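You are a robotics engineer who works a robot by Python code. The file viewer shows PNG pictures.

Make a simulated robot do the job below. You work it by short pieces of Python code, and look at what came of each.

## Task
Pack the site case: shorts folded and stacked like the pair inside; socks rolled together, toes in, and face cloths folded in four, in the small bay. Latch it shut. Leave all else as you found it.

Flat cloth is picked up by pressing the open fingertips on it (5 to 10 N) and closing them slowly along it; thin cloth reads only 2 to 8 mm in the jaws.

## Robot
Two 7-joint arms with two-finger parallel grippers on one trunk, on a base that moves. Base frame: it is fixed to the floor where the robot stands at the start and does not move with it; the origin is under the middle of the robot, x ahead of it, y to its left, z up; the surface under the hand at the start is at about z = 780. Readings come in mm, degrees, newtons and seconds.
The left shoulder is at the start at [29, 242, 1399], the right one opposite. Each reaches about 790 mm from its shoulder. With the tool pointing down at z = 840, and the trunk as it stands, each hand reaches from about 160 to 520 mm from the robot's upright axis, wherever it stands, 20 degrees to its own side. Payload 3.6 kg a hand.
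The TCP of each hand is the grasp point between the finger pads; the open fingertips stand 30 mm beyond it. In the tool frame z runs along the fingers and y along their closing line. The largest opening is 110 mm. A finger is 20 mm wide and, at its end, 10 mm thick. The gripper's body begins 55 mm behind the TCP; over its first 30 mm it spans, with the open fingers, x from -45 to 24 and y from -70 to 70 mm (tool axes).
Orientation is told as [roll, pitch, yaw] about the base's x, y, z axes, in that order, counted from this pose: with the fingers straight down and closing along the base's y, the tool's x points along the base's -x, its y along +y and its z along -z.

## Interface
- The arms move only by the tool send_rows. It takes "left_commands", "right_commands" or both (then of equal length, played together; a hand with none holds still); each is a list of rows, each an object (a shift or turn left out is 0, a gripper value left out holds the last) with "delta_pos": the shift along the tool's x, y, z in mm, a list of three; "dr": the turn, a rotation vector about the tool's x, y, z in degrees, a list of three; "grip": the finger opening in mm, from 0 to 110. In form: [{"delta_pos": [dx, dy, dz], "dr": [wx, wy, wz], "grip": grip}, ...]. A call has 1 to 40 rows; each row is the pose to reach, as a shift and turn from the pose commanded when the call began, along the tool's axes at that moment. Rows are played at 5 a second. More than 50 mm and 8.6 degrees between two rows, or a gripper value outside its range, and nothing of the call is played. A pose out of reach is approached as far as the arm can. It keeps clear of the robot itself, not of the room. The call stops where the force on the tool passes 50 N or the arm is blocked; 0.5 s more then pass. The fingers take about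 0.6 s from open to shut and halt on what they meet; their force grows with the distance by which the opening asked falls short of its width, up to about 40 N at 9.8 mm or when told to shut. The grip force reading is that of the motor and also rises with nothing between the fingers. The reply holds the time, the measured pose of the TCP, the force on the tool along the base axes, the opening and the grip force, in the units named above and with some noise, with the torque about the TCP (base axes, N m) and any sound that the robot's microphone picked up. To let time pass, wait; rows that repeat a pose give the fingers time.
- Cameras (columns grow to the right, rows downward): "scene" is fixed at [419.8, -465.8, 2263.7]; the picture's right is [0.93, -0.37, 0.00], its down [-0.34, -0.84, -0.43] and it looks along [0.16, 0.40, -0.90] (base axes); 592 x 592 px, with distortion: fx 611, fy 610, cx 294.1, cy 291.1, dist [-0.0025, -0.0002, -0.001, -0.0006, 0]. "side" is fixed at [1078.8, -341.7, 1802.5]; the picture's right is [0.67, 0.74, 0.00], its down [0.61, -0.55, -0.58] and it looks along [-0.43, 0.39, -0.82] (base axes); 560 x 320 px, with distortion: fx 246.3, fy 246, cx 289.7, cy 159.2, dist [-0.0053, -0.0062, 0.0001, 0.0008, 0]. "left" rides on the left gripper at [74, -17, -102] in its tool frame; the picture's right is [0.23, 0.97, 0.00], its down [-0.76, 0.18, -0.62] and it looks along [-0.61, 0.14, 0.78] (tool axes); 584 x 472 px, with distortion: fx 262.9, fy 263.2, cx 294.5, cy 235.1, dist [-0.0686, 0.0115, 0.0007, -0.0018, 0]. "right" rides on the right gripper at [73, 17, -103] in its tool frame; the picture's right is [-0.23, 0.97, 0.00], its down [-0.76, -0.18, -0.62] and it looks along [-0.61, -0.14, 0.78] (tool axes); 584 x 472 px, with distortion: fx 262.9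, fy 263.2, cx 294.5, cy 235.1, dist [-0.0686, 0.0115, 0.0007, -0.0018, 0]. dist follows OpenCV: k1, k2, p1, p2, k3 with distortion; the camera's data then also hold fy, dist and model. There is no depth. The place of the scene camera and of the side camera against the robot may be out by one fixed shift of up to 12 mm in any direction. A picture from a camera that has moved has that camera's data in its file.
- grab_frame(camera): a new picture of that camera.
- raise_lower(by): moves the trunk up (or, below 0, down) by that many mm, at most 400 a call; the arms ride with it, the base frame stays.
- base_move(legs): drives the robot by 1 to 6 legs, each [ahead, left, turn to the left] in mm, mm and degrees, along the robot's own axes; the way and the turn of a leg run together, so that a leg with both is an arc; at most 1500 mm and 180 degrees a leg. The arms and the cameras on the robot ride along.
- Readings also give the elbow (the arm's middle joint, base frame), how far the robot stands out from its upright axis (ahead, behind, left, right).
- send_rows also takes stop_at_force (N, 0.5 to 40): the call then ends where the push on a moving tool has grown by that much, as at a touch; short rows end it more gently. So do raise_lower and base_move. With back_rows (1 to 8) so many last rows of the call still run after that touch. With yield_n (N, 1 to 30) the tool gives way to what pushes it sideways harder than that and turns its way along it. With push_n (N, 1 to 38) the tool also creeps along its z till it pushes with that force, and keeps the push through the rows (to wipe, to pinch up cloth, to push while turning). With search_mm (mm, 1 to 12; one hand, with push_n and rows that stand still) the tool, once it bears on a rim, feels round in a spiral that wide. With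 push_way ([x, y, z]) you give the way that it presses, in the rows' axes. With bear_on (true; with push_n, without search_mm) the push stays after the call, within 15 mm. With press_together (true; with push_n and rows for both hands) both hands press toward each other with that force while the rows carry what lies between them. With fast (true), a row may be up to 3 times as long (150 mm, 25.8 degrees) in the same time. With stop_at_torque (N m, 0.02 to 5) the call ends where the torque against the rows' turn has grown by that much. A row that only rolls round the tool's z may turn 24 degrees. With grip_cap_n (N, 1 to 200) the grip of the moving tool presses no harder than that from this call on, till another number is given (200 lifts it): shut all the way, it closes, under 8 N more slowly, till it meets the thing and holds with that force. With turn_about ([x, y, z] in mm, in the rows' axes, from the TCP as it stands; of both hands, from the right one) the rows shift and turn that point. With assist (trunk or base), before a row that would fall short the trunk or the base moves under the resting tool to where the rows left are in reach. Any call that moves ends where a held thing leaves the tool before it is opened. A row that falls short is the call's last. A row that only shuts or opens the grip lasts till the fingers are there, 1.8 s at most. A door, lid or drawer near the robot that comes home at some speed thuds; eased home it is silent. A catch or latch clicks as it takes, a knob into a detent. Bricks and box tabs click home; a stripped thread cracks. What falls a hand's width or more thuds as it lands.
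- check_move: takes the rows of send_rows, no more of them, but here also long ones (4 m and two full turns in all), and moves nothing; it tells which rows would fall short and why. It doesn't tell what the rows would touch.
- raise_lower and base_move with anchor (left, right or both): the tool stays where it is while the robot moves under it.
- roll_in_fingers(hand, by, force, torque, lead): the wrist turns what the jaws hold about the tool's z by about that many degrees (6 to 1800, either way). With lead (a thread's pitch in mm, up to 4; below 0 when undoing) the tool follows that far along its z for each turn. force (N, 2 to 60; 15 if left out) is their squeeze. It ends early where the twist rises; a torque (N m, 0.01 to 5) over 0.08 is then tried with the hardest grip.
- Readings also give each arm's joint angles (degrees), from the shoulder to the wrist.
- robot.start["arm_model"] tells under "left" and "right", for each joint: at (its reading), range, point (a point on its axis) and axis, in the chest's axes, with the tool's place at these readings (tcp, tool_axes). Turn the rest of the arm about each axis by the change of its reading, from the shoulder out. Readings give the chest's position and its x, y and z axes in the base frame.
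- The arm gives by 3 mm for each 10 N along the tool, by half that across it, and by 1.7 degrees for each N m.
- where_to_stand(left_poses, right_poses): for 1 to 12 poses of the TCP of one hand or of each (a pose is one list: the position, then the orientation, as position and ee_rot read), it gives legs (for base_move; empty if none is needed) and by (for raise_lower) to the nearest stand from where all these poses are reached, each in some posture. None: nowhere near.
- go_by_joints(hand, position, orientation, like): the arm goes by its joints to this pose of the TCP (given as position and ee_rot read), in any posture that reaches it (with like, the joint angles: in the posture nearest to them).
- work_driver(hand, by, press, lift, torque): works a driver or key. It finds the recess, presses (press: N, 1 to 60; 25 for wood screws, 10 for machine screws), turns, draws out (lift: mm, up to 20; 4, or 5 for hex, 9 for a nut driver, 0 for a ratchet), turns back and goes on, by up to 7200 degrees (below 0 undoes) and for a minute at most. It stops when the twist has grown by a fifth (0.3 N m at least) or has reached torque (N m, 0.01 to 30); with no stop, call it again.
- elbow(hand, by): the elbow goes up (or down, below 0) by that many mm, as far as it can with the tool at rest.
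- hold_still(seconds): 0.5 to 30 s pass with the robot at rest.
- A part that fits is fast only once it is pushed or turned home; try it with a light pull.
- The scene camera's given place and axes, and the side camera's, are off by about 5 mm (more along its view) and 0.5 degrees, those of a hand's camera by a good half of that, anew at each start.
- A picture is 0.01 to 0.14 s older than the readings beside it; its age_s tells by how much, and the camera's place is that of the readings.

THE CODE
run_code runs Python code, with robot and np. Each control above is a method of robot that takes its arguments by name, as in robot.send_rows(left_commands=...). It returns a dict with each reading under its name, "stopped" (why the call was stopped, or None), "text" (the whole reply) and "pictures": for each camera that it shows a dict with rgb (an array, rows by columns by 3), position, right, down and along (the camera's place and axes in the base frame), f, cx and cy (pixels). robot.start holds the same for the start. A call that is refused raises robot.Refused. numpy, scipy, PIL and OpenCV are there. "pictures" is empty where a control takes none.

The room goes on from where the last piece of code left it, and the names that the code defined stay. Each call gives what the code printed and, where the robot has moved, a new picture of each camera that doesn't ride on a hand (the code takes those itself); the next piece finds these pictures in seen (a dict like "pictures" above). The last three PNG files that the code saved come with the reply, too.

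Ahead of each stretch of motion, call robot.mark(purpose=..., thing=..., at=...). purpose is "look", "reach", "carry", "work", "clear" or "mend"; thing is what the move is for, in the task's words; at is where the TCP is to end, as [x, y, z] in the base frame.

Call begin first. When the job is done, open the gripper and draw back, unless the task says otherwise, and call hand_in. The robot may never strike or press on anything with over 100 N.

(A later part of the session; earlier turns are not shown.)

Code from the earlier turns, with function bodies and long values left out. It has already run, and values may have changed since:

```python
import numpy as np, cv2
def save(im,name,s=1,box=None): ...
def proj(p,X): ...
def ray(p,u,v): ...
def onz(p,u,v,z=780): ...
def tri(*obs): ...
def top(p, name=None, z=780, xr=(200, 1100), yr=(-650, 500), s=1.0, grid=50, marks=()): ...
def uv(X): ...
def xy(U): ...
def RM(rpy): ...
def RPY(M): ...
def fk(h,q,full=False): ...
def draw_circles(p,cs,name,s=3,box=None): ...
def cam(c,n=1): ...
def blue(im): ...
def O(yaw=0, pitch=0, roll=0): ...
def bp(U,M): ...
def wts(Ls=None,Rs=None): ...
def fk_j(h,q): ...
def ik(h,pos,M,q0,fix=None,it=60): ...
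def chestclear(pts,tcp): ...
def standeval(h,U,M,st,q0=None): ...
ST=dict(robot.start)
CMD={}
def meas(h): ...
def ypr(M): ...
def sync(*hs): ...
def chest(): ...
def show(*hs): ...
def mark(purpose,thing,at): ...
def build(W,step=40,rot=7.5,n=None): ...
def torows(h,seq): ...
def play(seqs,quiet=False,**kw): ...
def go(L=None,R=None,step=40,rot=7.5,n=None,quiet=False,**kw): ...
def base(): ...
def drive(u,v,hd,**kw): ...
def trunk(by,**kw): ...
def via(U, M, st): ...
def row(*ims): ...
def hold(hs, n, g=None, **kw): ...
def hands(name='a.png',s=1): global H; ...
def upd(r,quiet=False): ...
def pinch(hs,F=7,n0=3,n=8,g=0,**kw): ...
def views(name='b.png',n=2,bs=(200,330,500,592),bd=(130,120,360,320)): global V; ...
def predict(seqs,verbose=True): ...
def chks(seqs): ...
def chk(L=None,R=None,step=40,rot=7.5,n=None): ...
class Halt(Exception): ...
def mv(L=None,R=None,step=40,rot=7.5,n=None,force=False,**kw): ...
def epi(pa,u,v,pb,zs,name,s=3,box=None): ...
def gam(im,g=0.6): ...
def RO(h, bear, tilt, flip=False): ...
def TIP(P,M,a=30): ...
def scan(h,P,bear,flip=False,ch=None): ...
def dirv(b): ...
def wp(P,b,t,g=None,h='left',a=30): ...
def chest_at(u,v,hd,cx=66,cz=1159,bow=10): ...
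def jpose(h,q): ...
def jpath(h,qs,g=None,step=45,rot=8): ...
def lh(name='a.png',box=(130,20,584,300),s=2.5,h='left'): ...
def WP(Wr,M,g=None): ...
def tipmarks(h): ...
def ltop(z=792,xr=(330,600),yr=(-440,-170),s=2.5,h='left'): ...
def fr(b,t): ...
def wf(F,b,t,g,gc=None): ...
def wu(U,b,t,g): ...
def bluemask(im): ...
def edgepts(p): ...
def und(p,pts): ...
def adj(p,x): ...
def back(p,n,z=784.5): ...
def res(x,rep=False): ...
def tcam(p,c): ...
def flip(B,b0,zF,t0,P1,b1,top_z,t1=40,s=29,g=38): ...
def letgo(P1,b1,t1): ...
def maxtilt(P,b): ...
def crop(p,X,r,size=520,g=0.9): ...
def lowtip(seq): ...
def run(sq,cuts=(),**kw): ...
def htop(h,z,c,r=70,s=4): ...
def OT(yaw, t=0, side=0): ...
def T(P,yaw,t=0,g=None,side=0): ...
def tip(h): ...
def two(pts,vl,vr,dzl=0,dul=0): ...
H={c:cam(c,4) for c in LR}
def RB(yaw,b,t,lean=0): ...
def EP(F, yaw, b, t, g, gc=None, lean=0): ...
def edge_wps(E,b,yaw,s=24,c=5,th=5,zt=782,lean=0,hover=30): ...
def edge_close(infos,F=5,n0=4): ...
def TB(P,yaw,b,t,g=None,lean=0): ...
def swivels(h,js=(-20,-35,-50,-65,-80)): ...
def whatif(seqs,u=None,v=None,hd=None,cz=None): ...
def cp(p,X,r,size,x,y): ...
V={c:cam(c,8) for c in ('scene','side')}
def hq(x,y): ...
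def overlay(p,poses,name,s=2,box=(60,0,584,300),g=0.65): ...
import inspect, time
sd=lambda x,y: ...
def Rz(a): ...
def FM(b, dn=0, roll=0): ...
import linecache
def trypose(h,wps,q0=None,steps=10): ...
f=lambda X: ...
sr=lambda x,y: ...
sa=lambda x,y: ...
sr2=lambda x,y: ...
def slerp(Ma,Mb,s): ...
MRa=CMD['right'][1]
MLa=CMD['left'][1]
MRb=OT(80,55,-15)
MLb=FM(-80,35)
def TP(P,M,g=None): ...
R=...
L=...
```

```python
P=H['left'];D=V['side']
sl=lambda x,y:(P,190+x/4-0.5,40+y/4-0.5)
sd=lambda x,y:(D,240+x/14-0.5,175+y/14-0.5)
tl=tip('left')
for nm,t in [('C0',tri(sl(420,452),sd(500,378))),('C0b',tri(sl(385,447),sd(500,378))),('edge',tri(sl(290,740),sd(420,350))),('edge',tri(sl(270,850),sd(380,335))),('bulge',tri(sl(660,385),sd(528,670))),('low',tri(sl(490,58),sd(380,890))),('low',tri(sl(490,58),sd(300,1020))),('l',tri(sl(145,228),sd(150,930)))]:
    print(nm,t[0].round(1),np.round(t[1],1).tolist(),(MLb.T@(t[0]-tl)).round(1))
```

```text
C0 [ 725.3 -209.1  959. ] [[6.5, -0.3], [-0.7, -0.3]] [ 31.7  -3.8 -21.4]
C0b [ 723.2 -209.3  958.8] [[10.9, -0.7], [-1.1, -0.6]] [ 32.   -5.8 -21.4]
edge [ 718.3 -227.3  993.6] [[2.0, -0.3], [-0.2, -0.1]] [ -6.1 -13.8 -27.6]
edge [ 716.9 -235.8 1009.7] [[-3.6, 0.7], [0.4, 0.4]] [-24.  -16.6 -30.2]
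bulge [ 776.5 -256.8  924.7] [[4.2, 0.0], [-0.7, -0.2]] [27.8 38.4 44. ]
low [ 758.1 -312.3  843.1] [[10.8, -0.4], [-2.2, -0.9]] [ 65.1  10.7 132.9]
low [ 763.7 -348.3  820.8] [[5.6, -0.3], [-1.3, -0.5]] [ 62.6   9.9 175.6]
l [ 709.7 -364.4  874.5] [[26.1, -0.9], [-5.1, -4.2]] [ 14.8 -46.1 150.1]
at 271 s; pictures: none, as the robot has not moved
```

```python
P0=np.array([735,-243,975.]); P1=P0+MLb@np.array([14,-7,-2.])
mark('reach','teal face cloth',TIP(P1,MLb))
mv(L=[TP(P1,MLb,30),TP(P1,MLb,0)],n=[1,1],grip_cap_n=200)
H['left']=cam('left',1);save(gam(H['left']['rgb'],0.55),'a.png',3,(190,40,400,300))
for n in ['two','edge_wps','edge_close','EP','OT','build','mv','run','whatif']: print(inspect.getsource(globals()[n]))
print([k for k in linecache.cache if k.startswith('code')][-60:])
```

```text
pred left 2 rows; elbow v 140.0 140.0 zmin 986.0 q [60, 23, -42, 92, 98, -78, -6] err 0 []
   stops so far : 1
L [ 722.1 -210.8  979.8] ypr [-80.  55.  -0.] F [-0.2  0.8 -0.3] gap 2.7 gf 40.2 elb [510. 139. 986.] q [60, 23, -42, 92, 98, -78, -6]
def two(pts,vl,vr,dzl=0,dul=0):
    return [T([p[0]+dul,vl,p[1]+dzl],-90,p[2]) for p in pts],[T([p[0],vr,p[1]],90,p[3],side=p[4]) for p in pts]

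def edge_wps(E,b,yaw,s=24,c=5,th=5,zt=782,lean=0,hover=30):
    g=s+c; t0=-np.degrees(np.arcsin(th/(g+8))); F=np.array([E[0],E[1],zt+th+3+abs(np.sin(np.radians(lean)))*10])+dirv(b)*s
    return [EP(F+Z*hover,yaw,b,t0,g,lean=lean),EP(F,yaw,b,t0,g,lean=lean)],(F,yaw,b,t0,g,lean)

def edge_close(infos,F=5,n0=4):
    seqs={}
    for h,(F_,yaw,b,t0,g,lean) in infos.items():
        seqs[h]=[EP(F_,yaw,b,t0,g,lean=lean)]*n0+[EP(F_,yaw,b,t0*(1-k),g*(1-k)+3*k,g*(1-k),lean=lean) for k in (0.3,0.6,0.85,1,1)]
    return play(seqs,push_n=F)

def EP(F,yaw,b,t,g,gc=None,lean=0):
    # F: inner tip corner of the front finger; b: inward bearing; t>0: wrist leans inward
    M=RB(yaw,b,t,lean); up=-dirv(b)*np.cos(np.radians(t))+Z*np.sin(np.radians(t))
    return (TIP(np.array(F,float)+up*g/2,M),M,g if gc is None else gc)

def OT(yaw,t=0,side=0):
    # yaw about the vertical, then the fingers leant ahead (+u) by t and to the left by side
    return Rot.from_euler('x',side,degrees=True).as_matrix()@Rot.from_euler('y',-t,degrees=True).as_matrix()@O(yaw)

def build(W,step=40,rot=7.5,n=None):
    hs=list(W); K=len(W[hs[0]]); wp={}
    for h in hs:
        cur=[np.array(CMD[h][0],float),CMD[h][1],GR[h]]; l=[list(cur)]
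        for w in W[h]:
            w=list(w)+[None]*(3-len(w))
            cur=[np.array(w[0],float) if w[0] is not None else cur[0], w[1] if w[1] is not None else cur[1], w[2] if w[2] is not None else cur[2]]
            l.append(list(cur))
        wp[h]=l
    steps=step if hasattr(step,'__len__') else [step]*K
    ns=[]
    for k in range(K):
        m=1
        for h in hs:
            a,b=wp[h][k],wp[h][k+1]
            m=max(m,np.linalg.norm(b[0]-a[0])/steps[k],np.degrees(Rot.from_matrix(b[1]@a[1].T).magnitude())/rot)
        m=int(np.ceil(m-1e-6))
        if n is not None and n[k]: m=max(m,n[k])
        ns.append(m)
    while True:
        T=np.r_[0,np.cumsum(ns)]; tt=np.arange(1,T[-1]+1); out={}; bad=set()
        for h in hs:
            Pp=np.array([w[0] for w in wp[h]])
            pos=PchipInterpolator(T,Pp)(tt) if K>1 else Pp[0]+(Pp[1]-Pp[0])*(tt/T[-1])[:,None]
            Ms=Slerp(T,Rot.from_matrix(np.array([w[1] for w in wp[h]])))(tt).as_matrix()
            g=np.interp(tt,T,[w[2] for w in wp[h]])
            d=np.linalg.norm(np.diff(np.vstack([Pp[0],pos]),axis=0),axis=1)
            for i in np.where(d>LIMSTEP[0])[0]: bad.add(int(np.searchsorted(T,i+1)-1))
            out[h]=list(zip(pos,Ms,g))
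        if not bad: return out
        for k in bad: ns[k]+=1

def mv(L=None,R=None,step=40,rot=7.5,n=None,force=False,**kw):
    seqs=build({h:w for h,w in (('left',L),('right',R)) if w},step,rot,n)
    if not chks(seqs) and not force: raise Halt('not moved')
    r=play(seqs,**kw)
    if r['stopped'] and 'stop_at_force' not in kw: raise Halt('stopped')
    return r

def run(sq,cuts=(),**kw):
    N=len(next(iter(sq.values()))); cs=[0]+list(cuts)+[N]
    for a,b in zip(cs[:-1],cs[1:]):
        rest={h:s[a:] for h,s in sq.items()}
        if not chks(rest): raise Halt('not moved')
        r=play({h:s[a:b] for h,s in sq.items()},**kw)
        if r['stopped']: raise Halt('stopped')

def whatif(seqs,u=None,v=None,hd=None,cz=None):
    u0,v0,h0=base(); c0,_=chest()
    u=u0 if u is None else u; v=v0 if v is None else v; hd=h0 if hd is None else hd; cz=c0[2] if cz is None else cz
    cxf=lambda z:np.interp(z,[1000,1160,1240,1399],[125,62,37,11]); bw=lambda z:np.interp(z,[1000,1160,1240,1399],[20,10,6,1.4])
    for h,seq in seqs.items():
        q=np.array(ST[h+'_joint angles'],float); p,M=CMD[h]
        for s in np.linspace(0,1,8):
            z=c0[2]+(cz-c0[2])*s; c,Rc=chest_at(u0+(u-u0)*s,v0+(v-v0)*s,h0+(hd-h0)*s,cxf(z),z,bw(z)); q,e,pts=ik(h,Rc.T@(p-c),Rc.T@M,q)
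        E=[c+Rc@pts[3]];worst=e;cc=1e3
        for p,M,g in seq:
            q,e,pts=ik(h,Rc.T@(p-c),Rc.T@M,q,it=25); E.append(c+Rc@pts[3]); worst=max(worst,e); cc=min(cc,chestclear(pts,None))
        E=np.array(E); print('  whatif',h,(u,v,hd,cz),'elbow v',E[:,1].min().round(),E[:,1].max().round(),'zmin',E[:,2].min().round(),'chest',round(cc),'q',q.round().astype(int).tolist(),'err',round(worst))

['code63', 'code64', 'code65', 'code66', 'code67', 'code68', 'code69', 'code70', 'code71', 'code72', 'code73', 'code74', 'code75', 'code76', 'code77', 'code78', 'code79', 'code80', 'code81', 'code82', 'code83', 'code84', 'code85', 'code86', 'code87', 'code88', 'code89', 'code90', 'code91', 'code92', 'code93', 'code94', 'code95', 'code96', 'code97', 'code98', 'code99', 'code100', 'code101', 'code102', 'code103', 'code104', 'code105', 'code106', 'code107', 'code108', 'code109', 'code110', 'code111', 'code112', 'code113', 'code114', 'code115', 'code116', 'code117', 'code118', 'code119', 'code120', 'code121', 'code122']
at 272 s; pictures: scene, side, a.png
```

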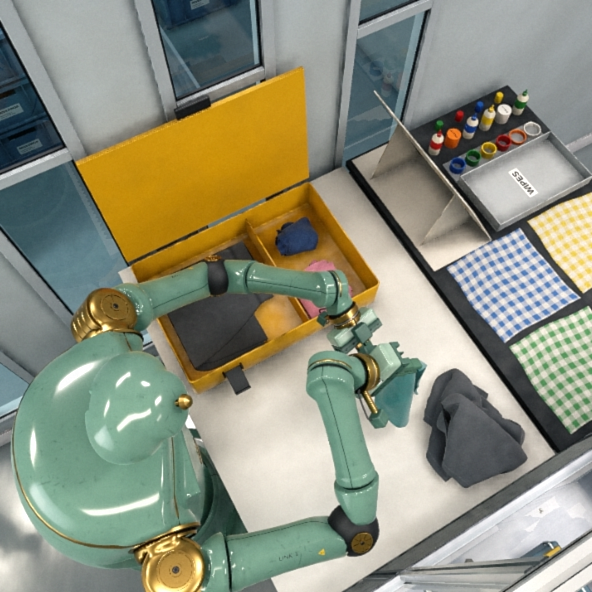

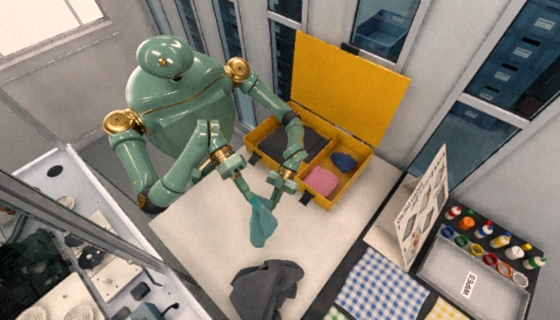

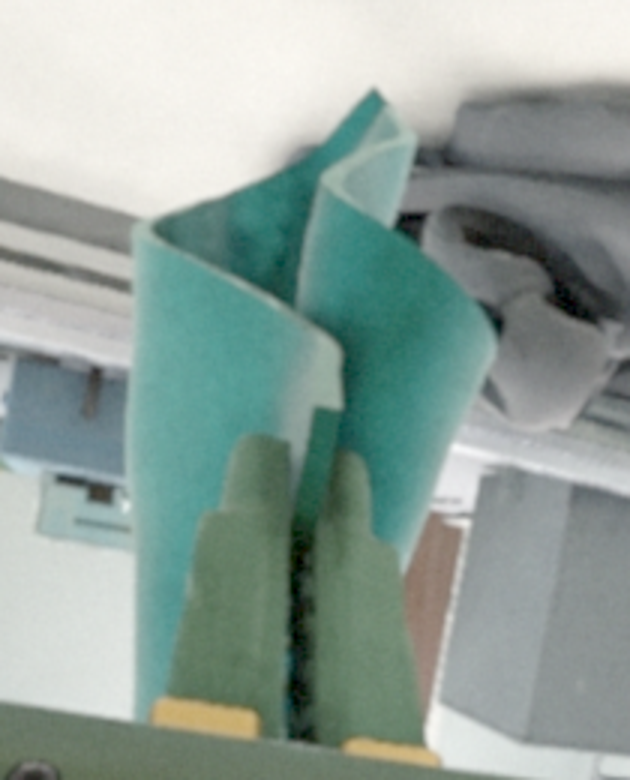

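```python
vl,vr=-165,-395
MLc=OT(-90,35);MRc=OT(90,45,-6)
Ls=[TP((722,-185,1010),slerp(MLb,MLc,.45)),T((715,vl,1060),-90,35)]
Rs=[TP((728,-365,1120),slerp(MRb,MRc,.5)),T((715,vr,1060),90,45,side=-6)]
pts=[(715,1030,35,42,-4),(660,1005,32,40,-6),(595,965,28,36,-8),(535,918,20,28,-10),(570,905,12,18,-8),(625,860,4,6,-5),(665,800,-6,-6,-3)]
wl,wr=two(pts,vl,vr)
sq=build({'left':Ls+wl,'right':Rs+wr},step=30)
print(len(sq['left']))
whatif(sq); whatif(sq,cz=1240); whatif(sq,u=110,cz=1240); whatif(sq,u=110)
chks({h:s[:40] for h,s in sq.items()})
```

```text
26
  whatif left (np.float64(143.5492160337334), np.float64(-157.19778171494835), np.float64(-7.900000000000001), np.float64(1159.7)) elbow v 84.0 162.0 zmin 986.0 chest 78 q [72, 15, -73, 76, 106, -116, 14] err 0
  whatif right (np.float64(143.5492160337334), np.float64(-157.19778171494835), np.float64(-7.900000000000001), np.float64(1159.7)) elbow v -618.0 -494.0 zmin 970.0 chest 107 q [59, 14, -43, 73, 164, 143, 61] err 0
  whatif left (np.float64(143.5492160337334), np.float64(-157.19778171494835), np.float64(-7.900000000000001), 1240) elbow v 45.0 154.0 zmin 1043.0 chest 99 q [61, 6, -67, 55, 90, -106, -5] err 0
  whatif right (np.float64(143.5492160337334), np.float64(-157.19778171494835), np.float64(-7.900000000000001), 1240) elbow v -592.0 -445.0 zmin 1016.0 chest 90 q [52, 4, -34, 51, 164, 120, 64] err 0
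  whatif left (110, np.float64(-157.19778171494835), np.float64(-7.900000000000001), 1240) elbow v 9.0 138.0 zmin 1058.0 chest 91 q [65, 0, -65, 38, 88, -101, -16] err 0
  whatif right (110, np.float64(-157.19778171494835), np.float64(-7.900000000000001), 1240) elbow v -577.0 -408.0 zmin 1012.0 chest 86 q [63, -4, -26, 26, 164, 106, 64] err 0
  whatif left (110, np.float64(-157.19778171494835), np.float64(-7.900000000000001), np.float64(1159.7)) elbow v 63.0 148.0 zmin 997.0 chest 111 q [74, 11, -70, 65, 104, -116, 6] err 0
  whatif right (110, np.float64(-157.19778171494835), np.float64(-7.900000000000001), np.float64(1159.7)) elbow v -607.0 -471.0 zmin 980.0 chest 112 q [63, 9, -40, 60, 164, 137, 59] err 0
  pred left 26 rows; elbow v 84.0 162.0 zmin 1004.0 q [72, 15, -73, 76, 106, -116, 14] err 0 []
  pred right 26 rows; elbow v -619.0 -499.0 zmin 970.0 q [59, 14, -43, 73, 164, 143, 61] err 0 ['elbow-wall']
at 272 s; pictures: scene, side
```

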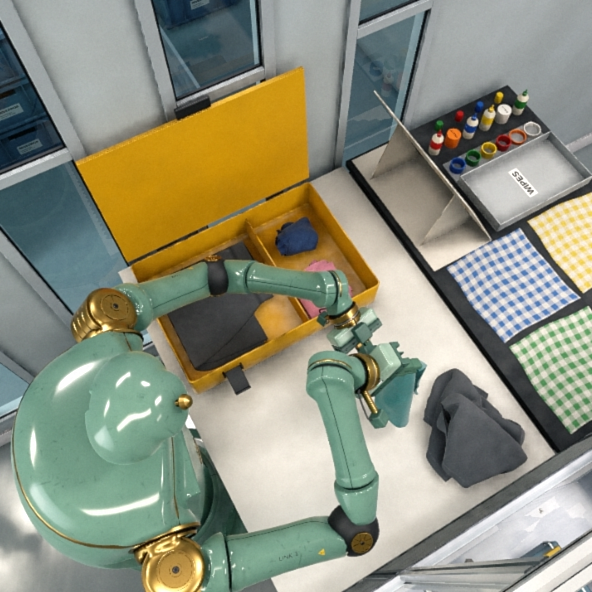

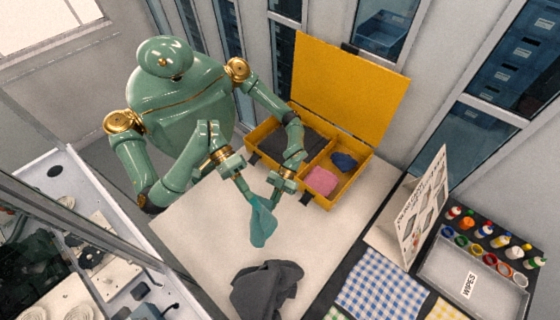

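```python
def whatif2(seqs,u,v,hd,cz,j3=None,verbose=False):
    # like whatif, with the right elbow first lowered to joint 3 = j3 at row k
    u0,v0,h0=base(); c0,_=chest()
    cxf=lambda z:np.interp(z,[1000,1160,1240,1399],[125,62,37,11]); bw=lambda z:np.interp(z,[1000,1160,1240,1399],[20,10,6,1.4])
    for h,seq in seqs.items():
        q=np.array(ST[h+'_joint angles'],float); p,M=CMD[h]
        for s in np.linspace(0,1,8):
            z=c0[2]+(cz-c0[2])*s; c,Rc=chest_at(u0+(u-u0)*s,v0+(v-v0)*s,h0+(hd-h0)*s,cxf(z),z,bw(z)); q,e,pts=ik(h,Rc.T@(p-c),Rc.T@M,q)
        E=[];worst=e;cc=1e3;q2=1e3
        for k,(p,M,g) in enumerate(seq):
            q,e,pts=ik(h,Rc.T@(p-c),Rc.T@M,q,it=25)
            if j3 is not None and h=='right' and k==j3[0]:
                for a in np.linspace(q[2],j3[1],8): q[2]=a; q,e,pts=ik(h,Rc.T@(p-c),Rc.T@M,q,fix=2)
            E.append(c+Rc@pts[3]); worst=max(worst,e); cc=min(cc,chestclear(pts,None)); q2=min(q2,q[1])
            if verbose: print(k,p.round(),q.round().astype(int),E[-1].round(),round(e))
        E=np.array(E); print('  whatif',h,(u,v,hd,cz),'elbow v',E[:,1].min().round(),E[:,1].max().round(),'zmin',E[:,2].min().round(),'chest',round(cc),'q2min',round(q2),'q',q.round().astype(int).tolist(),'err',round(worst))
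print(ST['stands out'])
for u,v,hd,cz in [(143,-90,-8,1160),(120,-90,-8,1160),(120,-90,-8,1240),(120,-100,0,1200),(130,-80,0,1160),(130,-100,8,1160)]:
    whatif2(sq,u,v,hd,cz)
```

```text
[630.0, 300.0, 420.0, 350.0]
  whatif left (143, -90, -8, 1160) elbow v 82.0 172.0 zmin 1009.0 chest 88 q2min 2 q [74, 2, -72, 62, 103, -115, 12] err 0
  whatif right (143, -90, -8, 1160) elbow v -573.0 -461.0 zmin 970.0 chest 130 q2min 20 q [58, 20, -38, 72, 164, 142, 54] err 0
  whatif left (120, -90, -8, 1160) elbow v 65.0 163.0 zmin 1016.0 chest 99 q2min -1 q [75, -1, -70, 53, 101, -114, 6] err 0
  whatif right (120, -90, -8, 1160) elbow v -564.0 -444.0 zmin 967.0 chest 126 q2min 16 q [61, 16, -37, 64, 164, 138, 53] err 0
  whatif left (120, -90, -8, 1240) elbow v -30.0 155.0 zmin 1072.0 chest 48 q2min -16 q [69, -16, -62, 18, 80, -95, -22] err 7
  whatif right (120, -90, -8, 1240) elbow v -515.0 -385.0 zmin 991.0 chest 100 q2min 4 q [59, 4, -25, 35, 164, 111, 57] err 0
  whatif left (120, -100, 0, 1200) elbow v -4.0 144.0 zmin 1058.0 chest 47 q2min -23 q [75, -23, -64, 15, 84, -99, -22] err 77
  whatif right (120, -100, 0, 1200) elbow v -560.0 -445.0 zmin 984.0 chest 129 q2min 22 q [50, 22, -29, 67, 164, 134, 56] err 0
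  whatif left (130, -80, 0, 1160) elbow v 32.0 157.0 zmin 1029.0 chest 56 q2min -20 q [78, -20, -71, 31, 97, -108, -7] err 0
  whatif right (130, -80, 0, 1160) elbow v -561.0 -464.0 zmin 964.0 chest 145 q2min 30 q [52, 30, -30, 79, 164, 145, 52] err 19
  whatif left (130, -100, 8, 1160) elbow v 41.0 138.0 zmin 1046.0 chest 47 q2min -23 q [82, -23, -76, 12, 99, -102, -21] err 123
  whatif right (130, -100, 8, 1160) elbow v -576.0 -487.0 zmin 956.0 chest 158 q2min 38 q [42, 38, -22, 89, 164, 149, 55] err 71
at 272 s; pictures: none, as the robot has not moved
```

```python
vl,vr=-160,-390
Ls=[TP((712,-185,1010),slerp(MLb,MLc,.45)),T((700,vl,1060),-90,35)]
Rs=[TP((720,-360,1120),slerp(MRb,MRc,.5)),T((700,vr,1060),90,45,side=-6)]
pts=[(690,1030,35,44,-6),(640,1005,32,42,-8),(570,965,28,38,-10),(510,918,20,30,-12),(545,905,12,20,-10),(595,860,4,8,-6),(630,800,-6,-4,-3)]
wl,wr=two(pts,vl,vr)
sq=build({'left':Ls+wl,'right':Rs+wr},step=30)
whatif2(sq,143,-157,-8,1240,j3=(7,-15),verbose=True)
for u,v,hd,cz in [(143,-120,-8,1240),(125,-120,-8,1240),(143,-120,-8,1200)]:
    whatif2(sq,u,v,hd,cz);whatif2({'right':sq['right']},u,v,hd,cz,j3=(7,-15))
```

```text
0 [ 717. -197.  996.] [ 54  22 -45  85  91 -74 -15] [ 478.  139. 1054.] 0
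1 [ 711. -186. 1010.] [ 57  25 -48  90  87 -79  -7] [ 484.  150. 1067.] 0
2 [ 707. -176. 1022.] [ 60  26 -51  95  85 -84   0] [ 491.  157. 1081.] 0
3 [ 702. -170. 1034.] [ 63  27 -54  98  83 -91   6] [ 499.  157. 1095.] 0
4 [ 698. -167. 1047.] [ 67  26 -57 101  82 -98  12] [ 507.  153. 1109.] 0
5 [ 694. -164. 1060.] [  70   25  -60  103   83 -105   18] [ 516.  147. 1125.] 0
6 [ 691. -162. 1072.] [  74   24  -63  104   85 -113   24] [ 523.  139. 1141.] 0
7 [ 687. -161. 1081.] [  78   23  -67  104   86 -120   29] [ 530.  129. 1155.] 0
8 [ 683. -160. 1085.] [  81   21  -71  104   88 -127   34] [ 535.  117. 1167.] 0
9 [ 679. -160. 1073.] [  79   21  -72  105   87 -127   35] [ 533.  119. 1160.] 0
10 [ 673. -160. 1055.] [  77   21  -73  106   84 -125   35] [ 529.  121. 1148.] 0
11 [ 652. -160. 1042.] [  76   22  -75  109   86 -127   39] [ 527.  123. 1143.] 0
12 [ 624. -160. 1030.] [  75   22  -77  114   89 -130   46] [ 525.  125. 1139.] 0
13 [ 601. -160. 1018.] [  75   22  -79  117   90 -132   51] [ 524.  125. 1134.] 0
14 [ 577. -160. 1005.] [  74   22  -81  120   92 -133   56] [ 522.  124. 1129.] 0
15 [ 556. -160.  991.] [  73   21  -84  122   92 -134   60] [ 520.  122. 1123.] 0
16 [ 532. -160.  975.] [  71   21  -86  124   93 -134   63] [ 517.  120. 1115.] 0
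17 [ 510. -160.  959.] [  69   20  -88  125   93 -134   65] [ 512.  118. 1104.] 0
18 [ 500. -160.  946.] [  68   20  -88  125   93 -132   65] [ 508.  119. 1095.] 0
19 [ 515. -160.  940.] [  66   21  -84  121   93 -129   57] [ 504.  125. 1090.] 0
20 [ 539. -160.  934.] [  65   22  -80  114   94 -125   47] [ 502.  128. 1087.] 0
21 [ 558. -160.  923.] [  63   22  -77  109   94 -122   40] [ 498.  127. 1081.] 0
22 [ 576. -160.  907.] [  62   21  -75  102   93 -119   33] [ 495.  123. 1074.] 0
23 [ 593. -160.  890.] [  60   19  -73   95   92 -116   26] [ 492.  116. 1068.] 0
24 [ 608. -160.  872.] [  59   17  -72   87   92 -114   19] [ 490.  106. 1063.] 0
25 [ 621. -160.  852.] [  59   15  -70   79   92 -111   12] [ 489.   92. 1059.] 0
26 [ 633. -160.  830.] [  58   11  -69   68   92 -109    4] [ 487.   75. 1056.] 0
  whatif left (143, -157, -8, 1240) elbow v 75.0 157.0 zmin 1054.0 chest 87 q2min 11 q [58, 11, -69, 68, 92, -109, 4] err 0
0 [ 710. -321. 1171.] [ 68  14 -47 106 149 126  88] [ 437. -496. 1111.] 0
1 [ 706. -335. 1161.] [ 66  16 -46 108 151 126  87] [ 428. -507. 1103.] 0
2 [ 701. -347. 1150.] [ 64  18 -45 109 153 125  86] [ 421. -517. 1096.] 0
3 [ 697. -357. 1139.] [ 62  19 -44 110 154 124  86] [ 413. -525. 1089.] 0
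4 [ 693. -365. 1128.] [ 60  21 -43 111 156 123  85] [ 405. -531. 1081.] 0
5 [ 690. -374. 1117.] [ 58  22 -41 112 157 122  85] [ 397. -537. 1075.] 0
6 [ 686. -381. 1106.] [ 56  23 -40 112 159 121  84] [ 390. -542. 1068.] 0
7 [ 683. -386. 1094.] [ 41  -2 -15 112 131 128  49] [ 369. -416. 1000.] 0
8 [ 679. -388. 1081.] [ 40  -1 -15 113 132 127  49] [ 362. -416.  994.] 0
9 [ 675. -388. 1066.] [ 37  -2 -14 113 133 125  49] [ 352. -413.  986.] 0
10 [ 669. -388. 1051.] [ 35  -2 -14 114 133 123  50] [ 340. -411.  978.] 0
11 [ 648. -387. 1039.] [ 31  -1 -16 118 131 125  50] [ 324. -416.  968.] 0
12 [ 620. -387. 1027.] [ 27   1 -18 123 129 128  49] [ 302. -423.  957.] 0
13 [ 596. -387. 1015.] [ 23   3 -19 127 126 130  48] [ 282. -428.  948.] 0
14 [ 573. -386. 1002.] [ 19   5 -20 131 124 132  48] [ 261. -433.  941.] 0
15 [ 552. -386.  988.] [ 16   6 -22 133 123 132  49] [ 240. -436.  935.] 0
16 [ 528. -385.  972.] [ 12   7 -23 136 120 135  48] [ 219. -440.  932.] 0
17 [ 505. -385.  955.] [  8   9 -25 137 118 136  49] [ 197. -443.  929.] 0
18 [ 495. -385.  943.] [  7   9 -25 137 116 138  48] [ 190. -445.  929.] 0
19 [ 510. -385.  938.] [ 12   9 -25 132 113 147  42] [ 219. -447.  933.] 0
20 [ 535. -385.  933.] [ 19   8 -25 124 112 155  38] [ 254. -450.  941.] 0
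21 [ 554. -386.  922.] [ 22   7 -23 116 114 155  37] [ 274. -444.  947.] 0
22 [ 574. -386.  906.] [ 25   4 -21 108 117 152  37] [ 290. -432.  952.] 0
23 [ 591. -387.  890.] [ 28   1 -18 100 119 149  38] [ 306. -420.  958.] 0
24 [ 606. -387.  872.] [ 31  -2 -15  90 122 145  38] [ 322. -410.  967.] 0
25 [ 620. -388.  852.] [ 34  -4 -12  80 124 140  40] [ 339. -400.  977.] 0
26 [ 632. -388.  830.] [ 38  -6  -8  69 127 134  42] [ 357. -391.  991.] 0
  whatif right (143, -157, -8, 1240) elbow v -542.0 -391.0 zmin 929.0 chest 47 q2min -6 q [38, -6, -8, 69, 127, 134, 42] err 0
  whatif left (143, -120, -8, 1240) elbow v 74.0 163.0 zmin 1057.0 chest 91 q2min 5 q [59, 5, -69, 61, 90, -108, 3] err 0
  whatif right (143, -120, -8, 1240) elbow v -574.0 -452.0 zmin 1008.0 chest 103 q2min 13 q [44, 13, -34, 69, 164, 126, 63] err 0
  whatif right (143, -120, -8, 1240) elbow v -522.0 -402.0 zmin 941.0 chest 73 q2min 3 q [39, 3, -15, 69, 139, 133, 46] err 0
  whatif left (125, -120, -8, 1240) elbow v 61.0 156.0 zmin 1064.0 chest 91 q2min 2 q [61, 2, -68, 54, 89, -106, -2] err 0
  whatif right (125, -120, -8, 1240) elbow v -566.0 -440.0 zmin 1011.0 chest 100 q2min 11 q [47, 11, -33, 62, 164, 123, 62] err 0
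  whatif right (125, -120, -8, 1240) elbow v -513.0 -398.0 zmin 944.0 chest 75 q2min 2 q [43, 2, -15, 62, 142, 128, 49] err 0
  whatif left (143, -120, -8, 1200) elbow v 93.0 168.0 zmin 1029.0 chest 76 q2min 9 q [65, 9, -72, 72, 98, -113, 13] err 0
  whatif right (143, -120, -8, 1200) elbow v -592.0 -478.0 zmin 981.0 chest 111 q2min 18 q [48, 18, -38, 79, 164, 137, 62] err 1
  whatif right (143, -120, -8, 1200) elbow v -531.0 -426.0 zmin 919.0 chest 88 q2min 7 q [42, 9, -22, 79, 138, 148, 42] err 1
at 272 s; pictures: none, as the robot has not moved
```

```python
mark('work','teal face cloth',TIP(np.array([700,vr,1060.]),MRc))
trunk(80,anchor='both')
r=robot.elbow(hand='right',by=-70); upd(r); show()
mv(Ls,Rs,step=30)
time.sleep(0.8)
hands('a.png')
V['scene']=cam('scene',2);V['side']=cam('side',2)
save(row(crop(V['scene'],(700,-275,950),220,650),crop(V['side'],(700,-275,950),220,650)),'b.png')
```

```text
stops so far : 1
chest [ 181. -165. 1237.] bow 6.1 [-352.0, 411.0]
L [ 721.7 -211.   979.2] ypr [-80.  55.  -0.] F [-0.   0.7  0. ] gap 2.7 gf 39.9 elb [ 473.  123. 1040.] q [52, 19, -42, 79, 96, -71, -22]
R [ 715.7 -305.6 1181.1] ypr [ 84.  -7. -56.] F [-1.4 -1.5 -1.5] gap 2.7 gf 39.5 elb [ 446. -487. 1120.] q [71, 12, -50, 104, 148, 127, 90]
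   stops so far : 1
L [ 721.9 -211.   980. ] ypr [-80.  55.  -0.] F [-0.1  0.7 -0.2] gap 2.7 gf 40.1 elb [ 472.  122. 1041.] q [52, 19, -42, 79, 96, -71, -23]
R [ 715.2 -305.8 1181. ] ypr [ 84.  -7. -56.] F [-1.1 -1.8 -1.2] gap 2.7 gf 39.9 elb [ 420. -383. 1055.] q [55, -8, -27, 104, 122, 127, 62]
  pred left 9 rows; elbow v 117.0 157.0 zmin 1053.0 q [81, 21, -71, 105, 89, -127, 34] err 0 []
  pred right 9 rows; elbow v -438.0 -394.0 zmin 997.0 q [41, 2, -18, 113, 135, 128, 53] err 0 []
   stops so far : 1
L [ 684.  -160.2 1085.6] ypr [-90.  -0.  35.] F [-1.  -1.5 -0.9] gap 2.7 gf 39.6 elb [ 534.  116. 1167.] q [81, 21, -71, 105, 89, -128, 34]
R [ 677.2 -387.6 1082. ] ypr [ 90.  -6. -45.] F [-0.7 -0.2 -0.4] gap 2.7 gf 39.8 elb [ 365. -437.  997.] q [41, 2, -18, 113, 134, 128, 52]
at 280 s; pictures: scene, side, a.png, b.png
```

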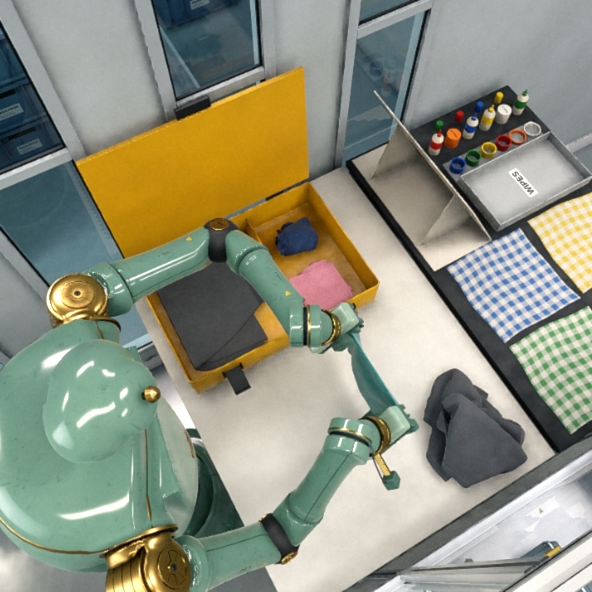

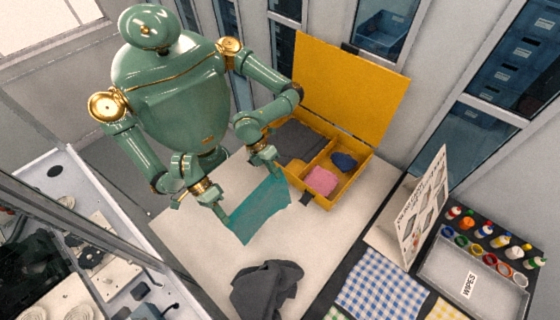

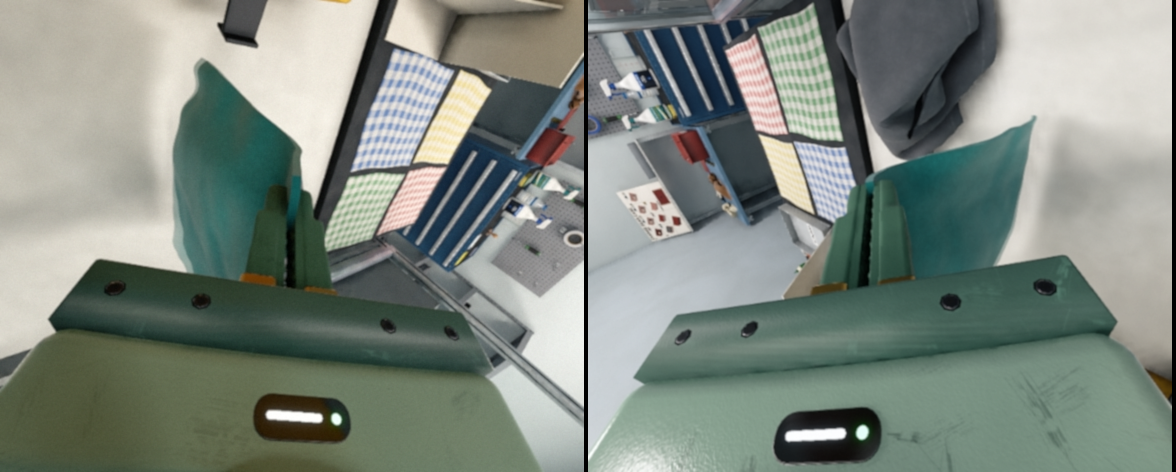

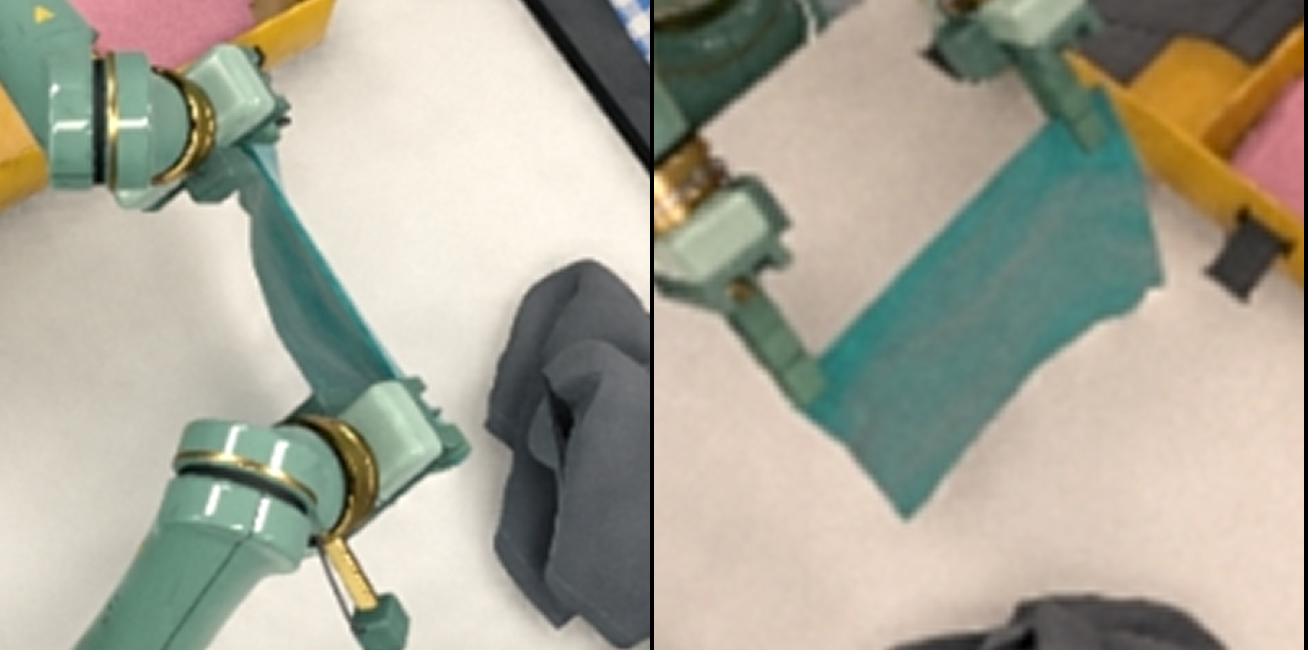

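```python
X0=(700,-275,950)
def cpx(p,x,y,X=X0,r=220,size=650): 
    q=cp(p,X,r,size,x,y); return q if len(q)==3 else (p,q[0],q[1])
print('R corner',tri((H['right'],1034-588,117),cpx(V['side'],907-654,520)))
print('L corner',tri((H['left'],201,59),cpx(V['side'],1163-654,284)))
print('R corner',tri((H['right'],1034-588,117),(H['left'],176,243)))
print('top L',tri((H['left'],297,148),cpx(V['side'],1100-654,88)))
```

```text
R corner (array([ 704.81430832, -379.64797515,  796.1979345 ]), [array([-0. , -1.5]), array([ 0.2, -0.4])])
L corner (array([ 731.66618617, -128.27918879,  823.55651325]), [array([ 2.4, -2.9]), array([-0.9,  0.2])])
R corner (array([ 690.0464702 , -386.27889664,  833.86211608]), [array([2.4, 0.1]), array([1.6, 0. ])])
top L (array([ 687.28877126, -131.67863276, 1068.249356  ]), [array([-3.1,  3.4]), array([ 0.6, -0.1])])
at 280 s; pictures: none, as the robot has not moved
```

```python
pts=[(680,1042,35,44,-6),(630,1018,32,42,-8),(565,972,28,38,-10),(515,922,20,30,-12)]
wl=[];wr=[]
for p,dv in zip(pts,(-10,-20,-28,-30)):
    a,b_=two([p],-160+dv,-390+dv,dzl=-20); wl+=a; wr+=b_
mark('work','teal face cloth',wr[-1][0])
mv(wl,wr,step=22)
hands('a.png'); views('b.png',bs=(240,330,420,520),bd=(170,120,310,260))
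```

```text
pred left 14 rows; elbow v 91.0 116.0 zmin 1082.0 q [65, 16, -88, 119, 89, -131, 62] err 0 []
  pred right 14 rows; elbow v -493.0 -438.0 zmin 938.0 q [10, 17, -24, 137, 124, 139, 52] err 0 []
   stops so far : 1
L [ 504.9 -189.2  931.1] ypr [-90.  -0.  20.] F [-0.6 -0.6 -0.6] gap 2.7 gf 40.1 elb [ 505.   91. 1084.] q [66, 16, -88, 119, 89, -131, 62]
R [ 498.2 -413.3  948.3] ypr [ 90. -12. -30.] F [-0.4 -1.  -0.2] gap 2.7 gf 40.1 elb [ 200. -495.  939.] q [10, 18, -24, 138, 124, 139, 52]
at 284 s; pictures: scene, side, a.png, b.png
```

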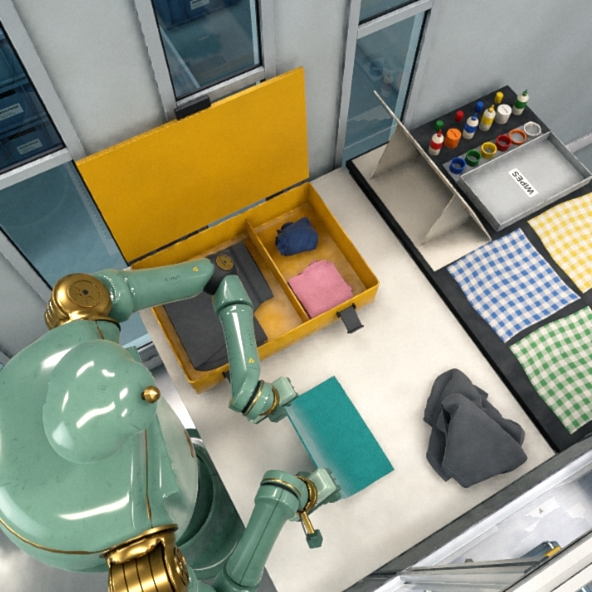

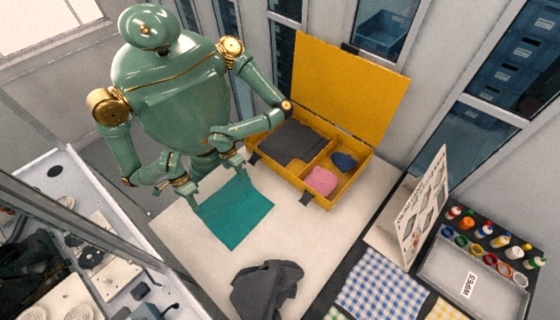

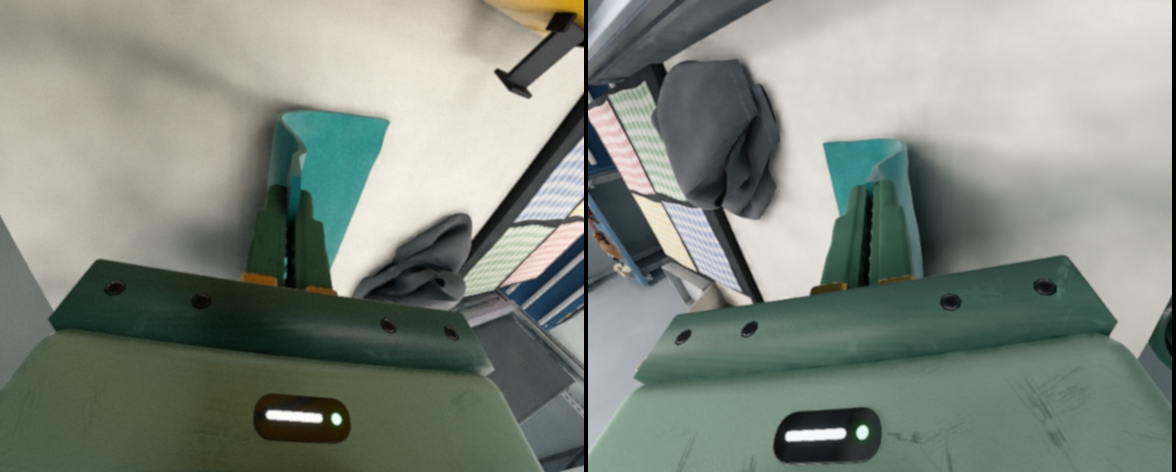

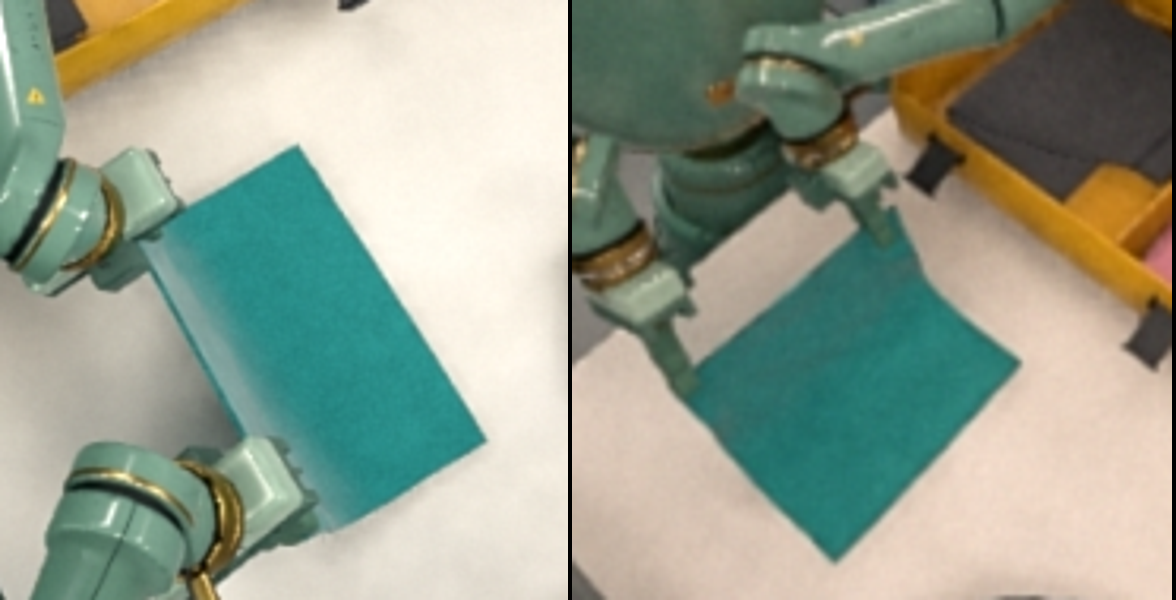

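```python
cl=onz(H['left'],390,121,786); cr=onz(H['right'],823-588,143,786)
print(cl.round(),cr.round(),onz(V['scene'],334,376.2,786).round(),onz(V['scene'],393.6,468.8,786).round())
save(top(V['scene'],z=786,xr=(450,750),yr=(-470,-110),s=2.2),'c.png')
```

```text
[ 669. -168.  786.] [ 682. -430.  786.] [ 672. -167.  786.] [ 677. -430.  786.]
at 284 s; pictures: c.png
```

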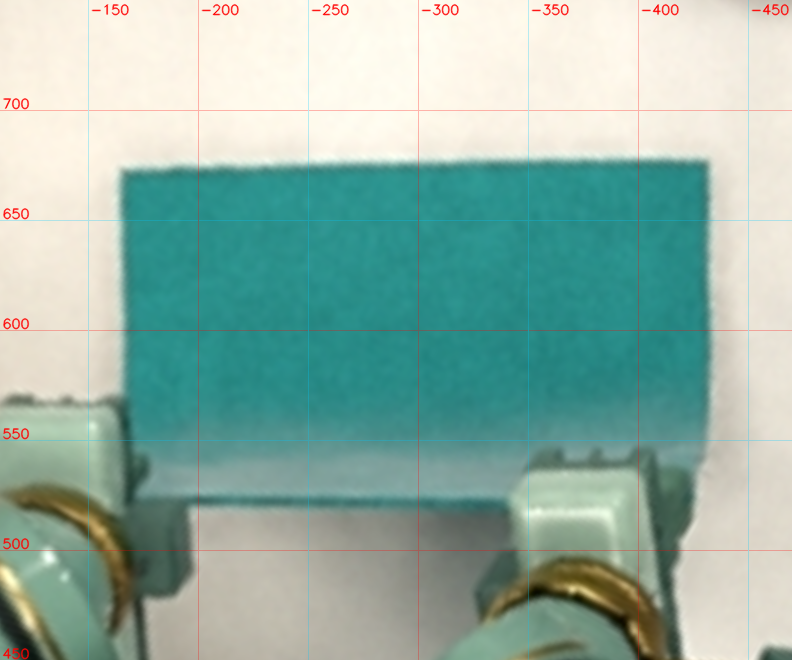

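```python
mark('work','teal face cloth',[645,-193,825])
wl=[T([555,-191,888],-90,12),T([603,-192,852],-90,2),T([634,-193,818],-90,-8)]
wr=[T([560,-420,908],90,20,side=-10),T([620,-421,866],90,8,side=-6),T([657,-422,822],90,-4,side=-3)]
mv(wl,wr,step=20)
hands('a.png'); views('b.png',bs=(270,340,420,510),bd=(190,150,300,260))
```

```text
pred left 11 rows; elbow v 40.0 97.0 zmin 1068.0 q [62, 6, -69, 62, 95, -111, 4] err 0 []
  pred right 11 rows; elbow v -498.0 -429.0 zmin 944.0 q [45, 0, -14, 62, 137, 133, 45] err 0 []
   stops so far : 1
L [ 638.8 -192.6  849. ] ypr [-90.   0.  -8.] F [ 0.1 -1.1 -0.3] gap 2.7 gf 39.7 elb [ 497.   41. 1070.] q [62, 6, -70, 62, 96, -111, 5]
R [ 657.6 -419.8  852.9] ypr [90. -3.  4.] F [-0.5  1.   0.1] gap 2.7 gf 39.9 elb [ 384. -427. 1013.] q [45, -1, -13, 63, 135, 135, 44]
at 286 s; pictures: scene, side, a.png, b.png
```

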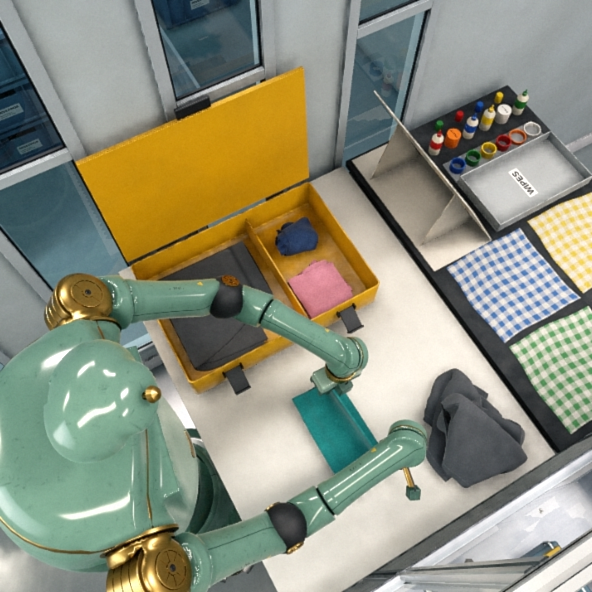

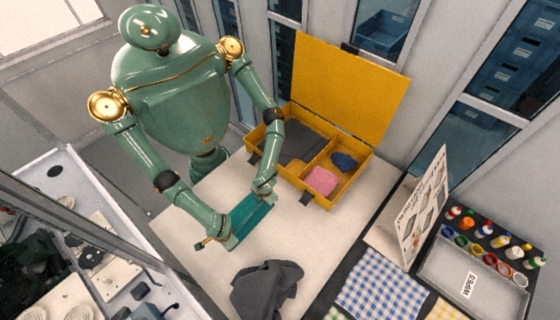

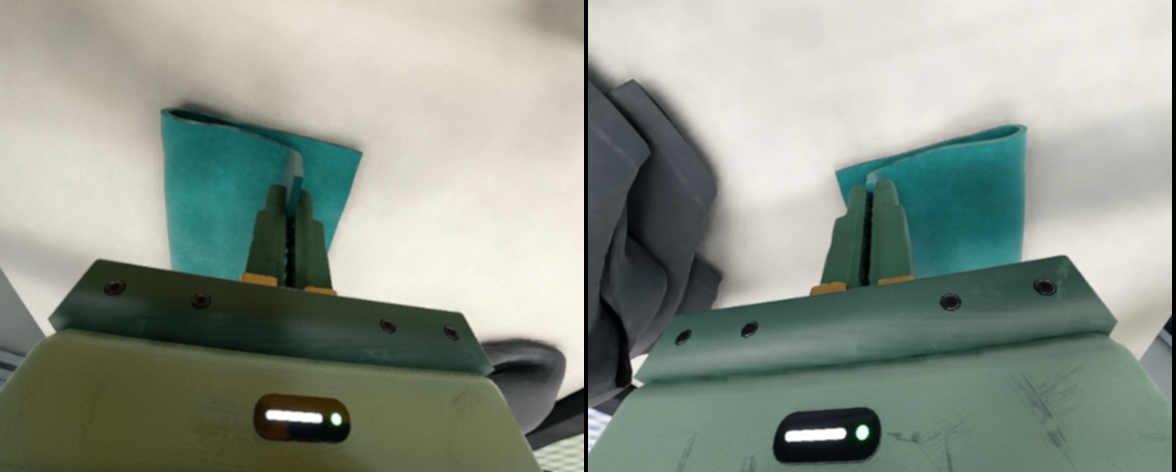

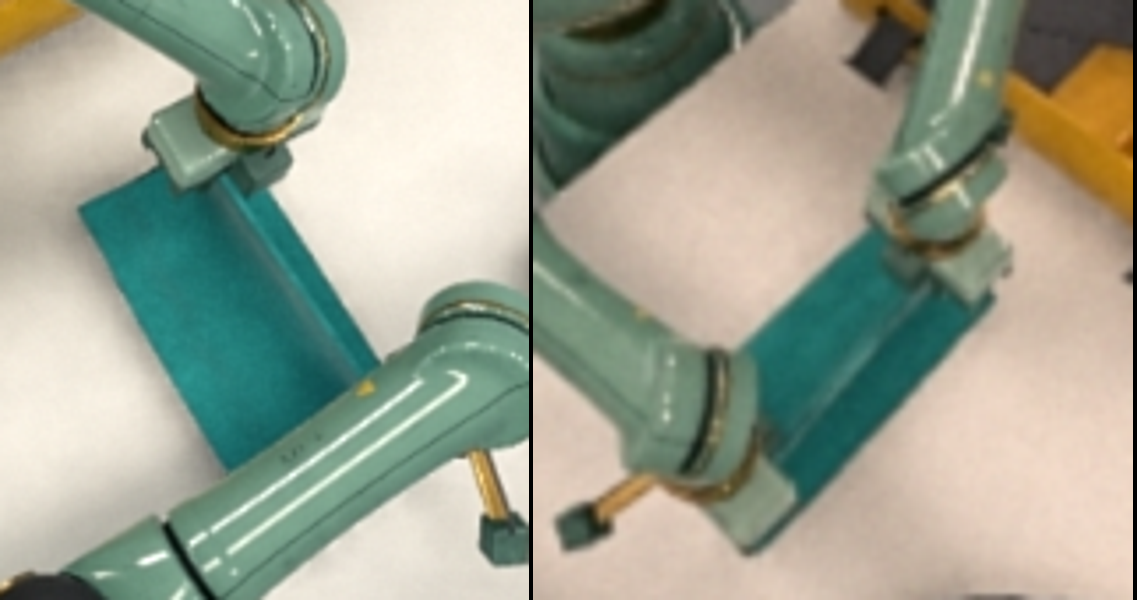

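```python
print('L far',onz(H['left'],363,152,786).round(),'L fold',onz(H['left'],162,110,793).round())
print('R far',onz(H['right'],836-588,172,786).round(),'R fold',onz(H['right'],1026-588,127,793).round())
print(tip('left').round(),tip('right').round())
print('Ledge',onz(H['left'],250,129,800).round(),onz(H['left'],250,129,810).round(),'Redge',onz(H['right'],930-588,153,800).round(),onz(H['right'],930-588,153,810).round())
```

```text
L far [ 671. -170.  786.] L fold [ 543. -174.  793.]
R far [ 681. -430.  786.] R fold [ 553. -431.  793.]
[ 635. -193.  819.] [ 655. -421.  823.]
Ledge [ 601. -170.  800.] [ 603. -167.  810.] Redge [ 618. -432.  800.] [ 620. -436.  810.]
at 286 s; pictures: none, as the robot has not moved
```

```python
mv([T([643,-194,796],-90,-10)],[T([666,-422,795],90,-6,side=-3)],step=14)
mark('clear','teal face cloth',[640,-190,900])
mv([T([646,-194,797],-90,-10,36),T([658,-192,825],-90,-6,42),T([640,-170,880],-80,0,40)],[T([668,-422,797],90,-6,26,side=-3),T([676,-423,825],90,-3,30,side=-3),T([645,-428,865],70,3,30,side=-2)],step=30,n=[2,0,0])
hands('a.png'); views('b.png',bs=(270,340,420,510),bd=(190,150,300,260))
```

```text
pred left 3 rows; elbow v 18.0 34.0 zmin 1069.0 q [62, 2, -69, 51, 94, -107, -4] err 0 []
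  pred right 3 rows; elbow v -422.0 -414.0 zmin 1017.0 q [49, -4, -8, 50, 137, 123, 48] err 0 []
   stops so far : 1
L [ 648.2 -193.8  827.1] ypr [-90.  -0. -10.] F [-0.  -0.9  1.2] gap 2.7 gf 39.4 elb [ 493.   20. 1070.] q [62, 2, -69, 51, 94, -107, -3]
R [ 667.7 -419.8  825.1] ypr [90. -3.  6.] F [-0.4  1.   0.9] gap 2.7 gf 40.4 elb [ 398. -413. 1027.] q [48, -4, -8, 51, 137, 123, 48]
  pred left 7 rows; elbow v 16.0 88.0 zmin 1071.0 q [66, 15, -71, 81, 98, -117, 27] err 0 []
  pred right 7 rows; elbow v -437.0 -413.0 zmin 993.0 q [39, 2, -11, 82, 128, 145, 55] err 0 []
   stops so far : 1
L [ 640.6 -169.6  910.7] ypr [-80.  -0.   0.] F [-0.  -0.3 -0.5] gap 39.1 gf 0.0 elb [ 509.   88. 1089.] q [66, 15, -70, 82, 98, -117, 27]
R [ 641.8 -426.7  895.6] ypr [70. -1. -3.] F [ 0.2 -0.3  0.2] gap 28.5 gf 0.1 elb [ 358. -440.  992.] q [39, 2, -12, 82, 128, 146, 56]
at 294 s; pictures: scene, side, a.png, b.png
```

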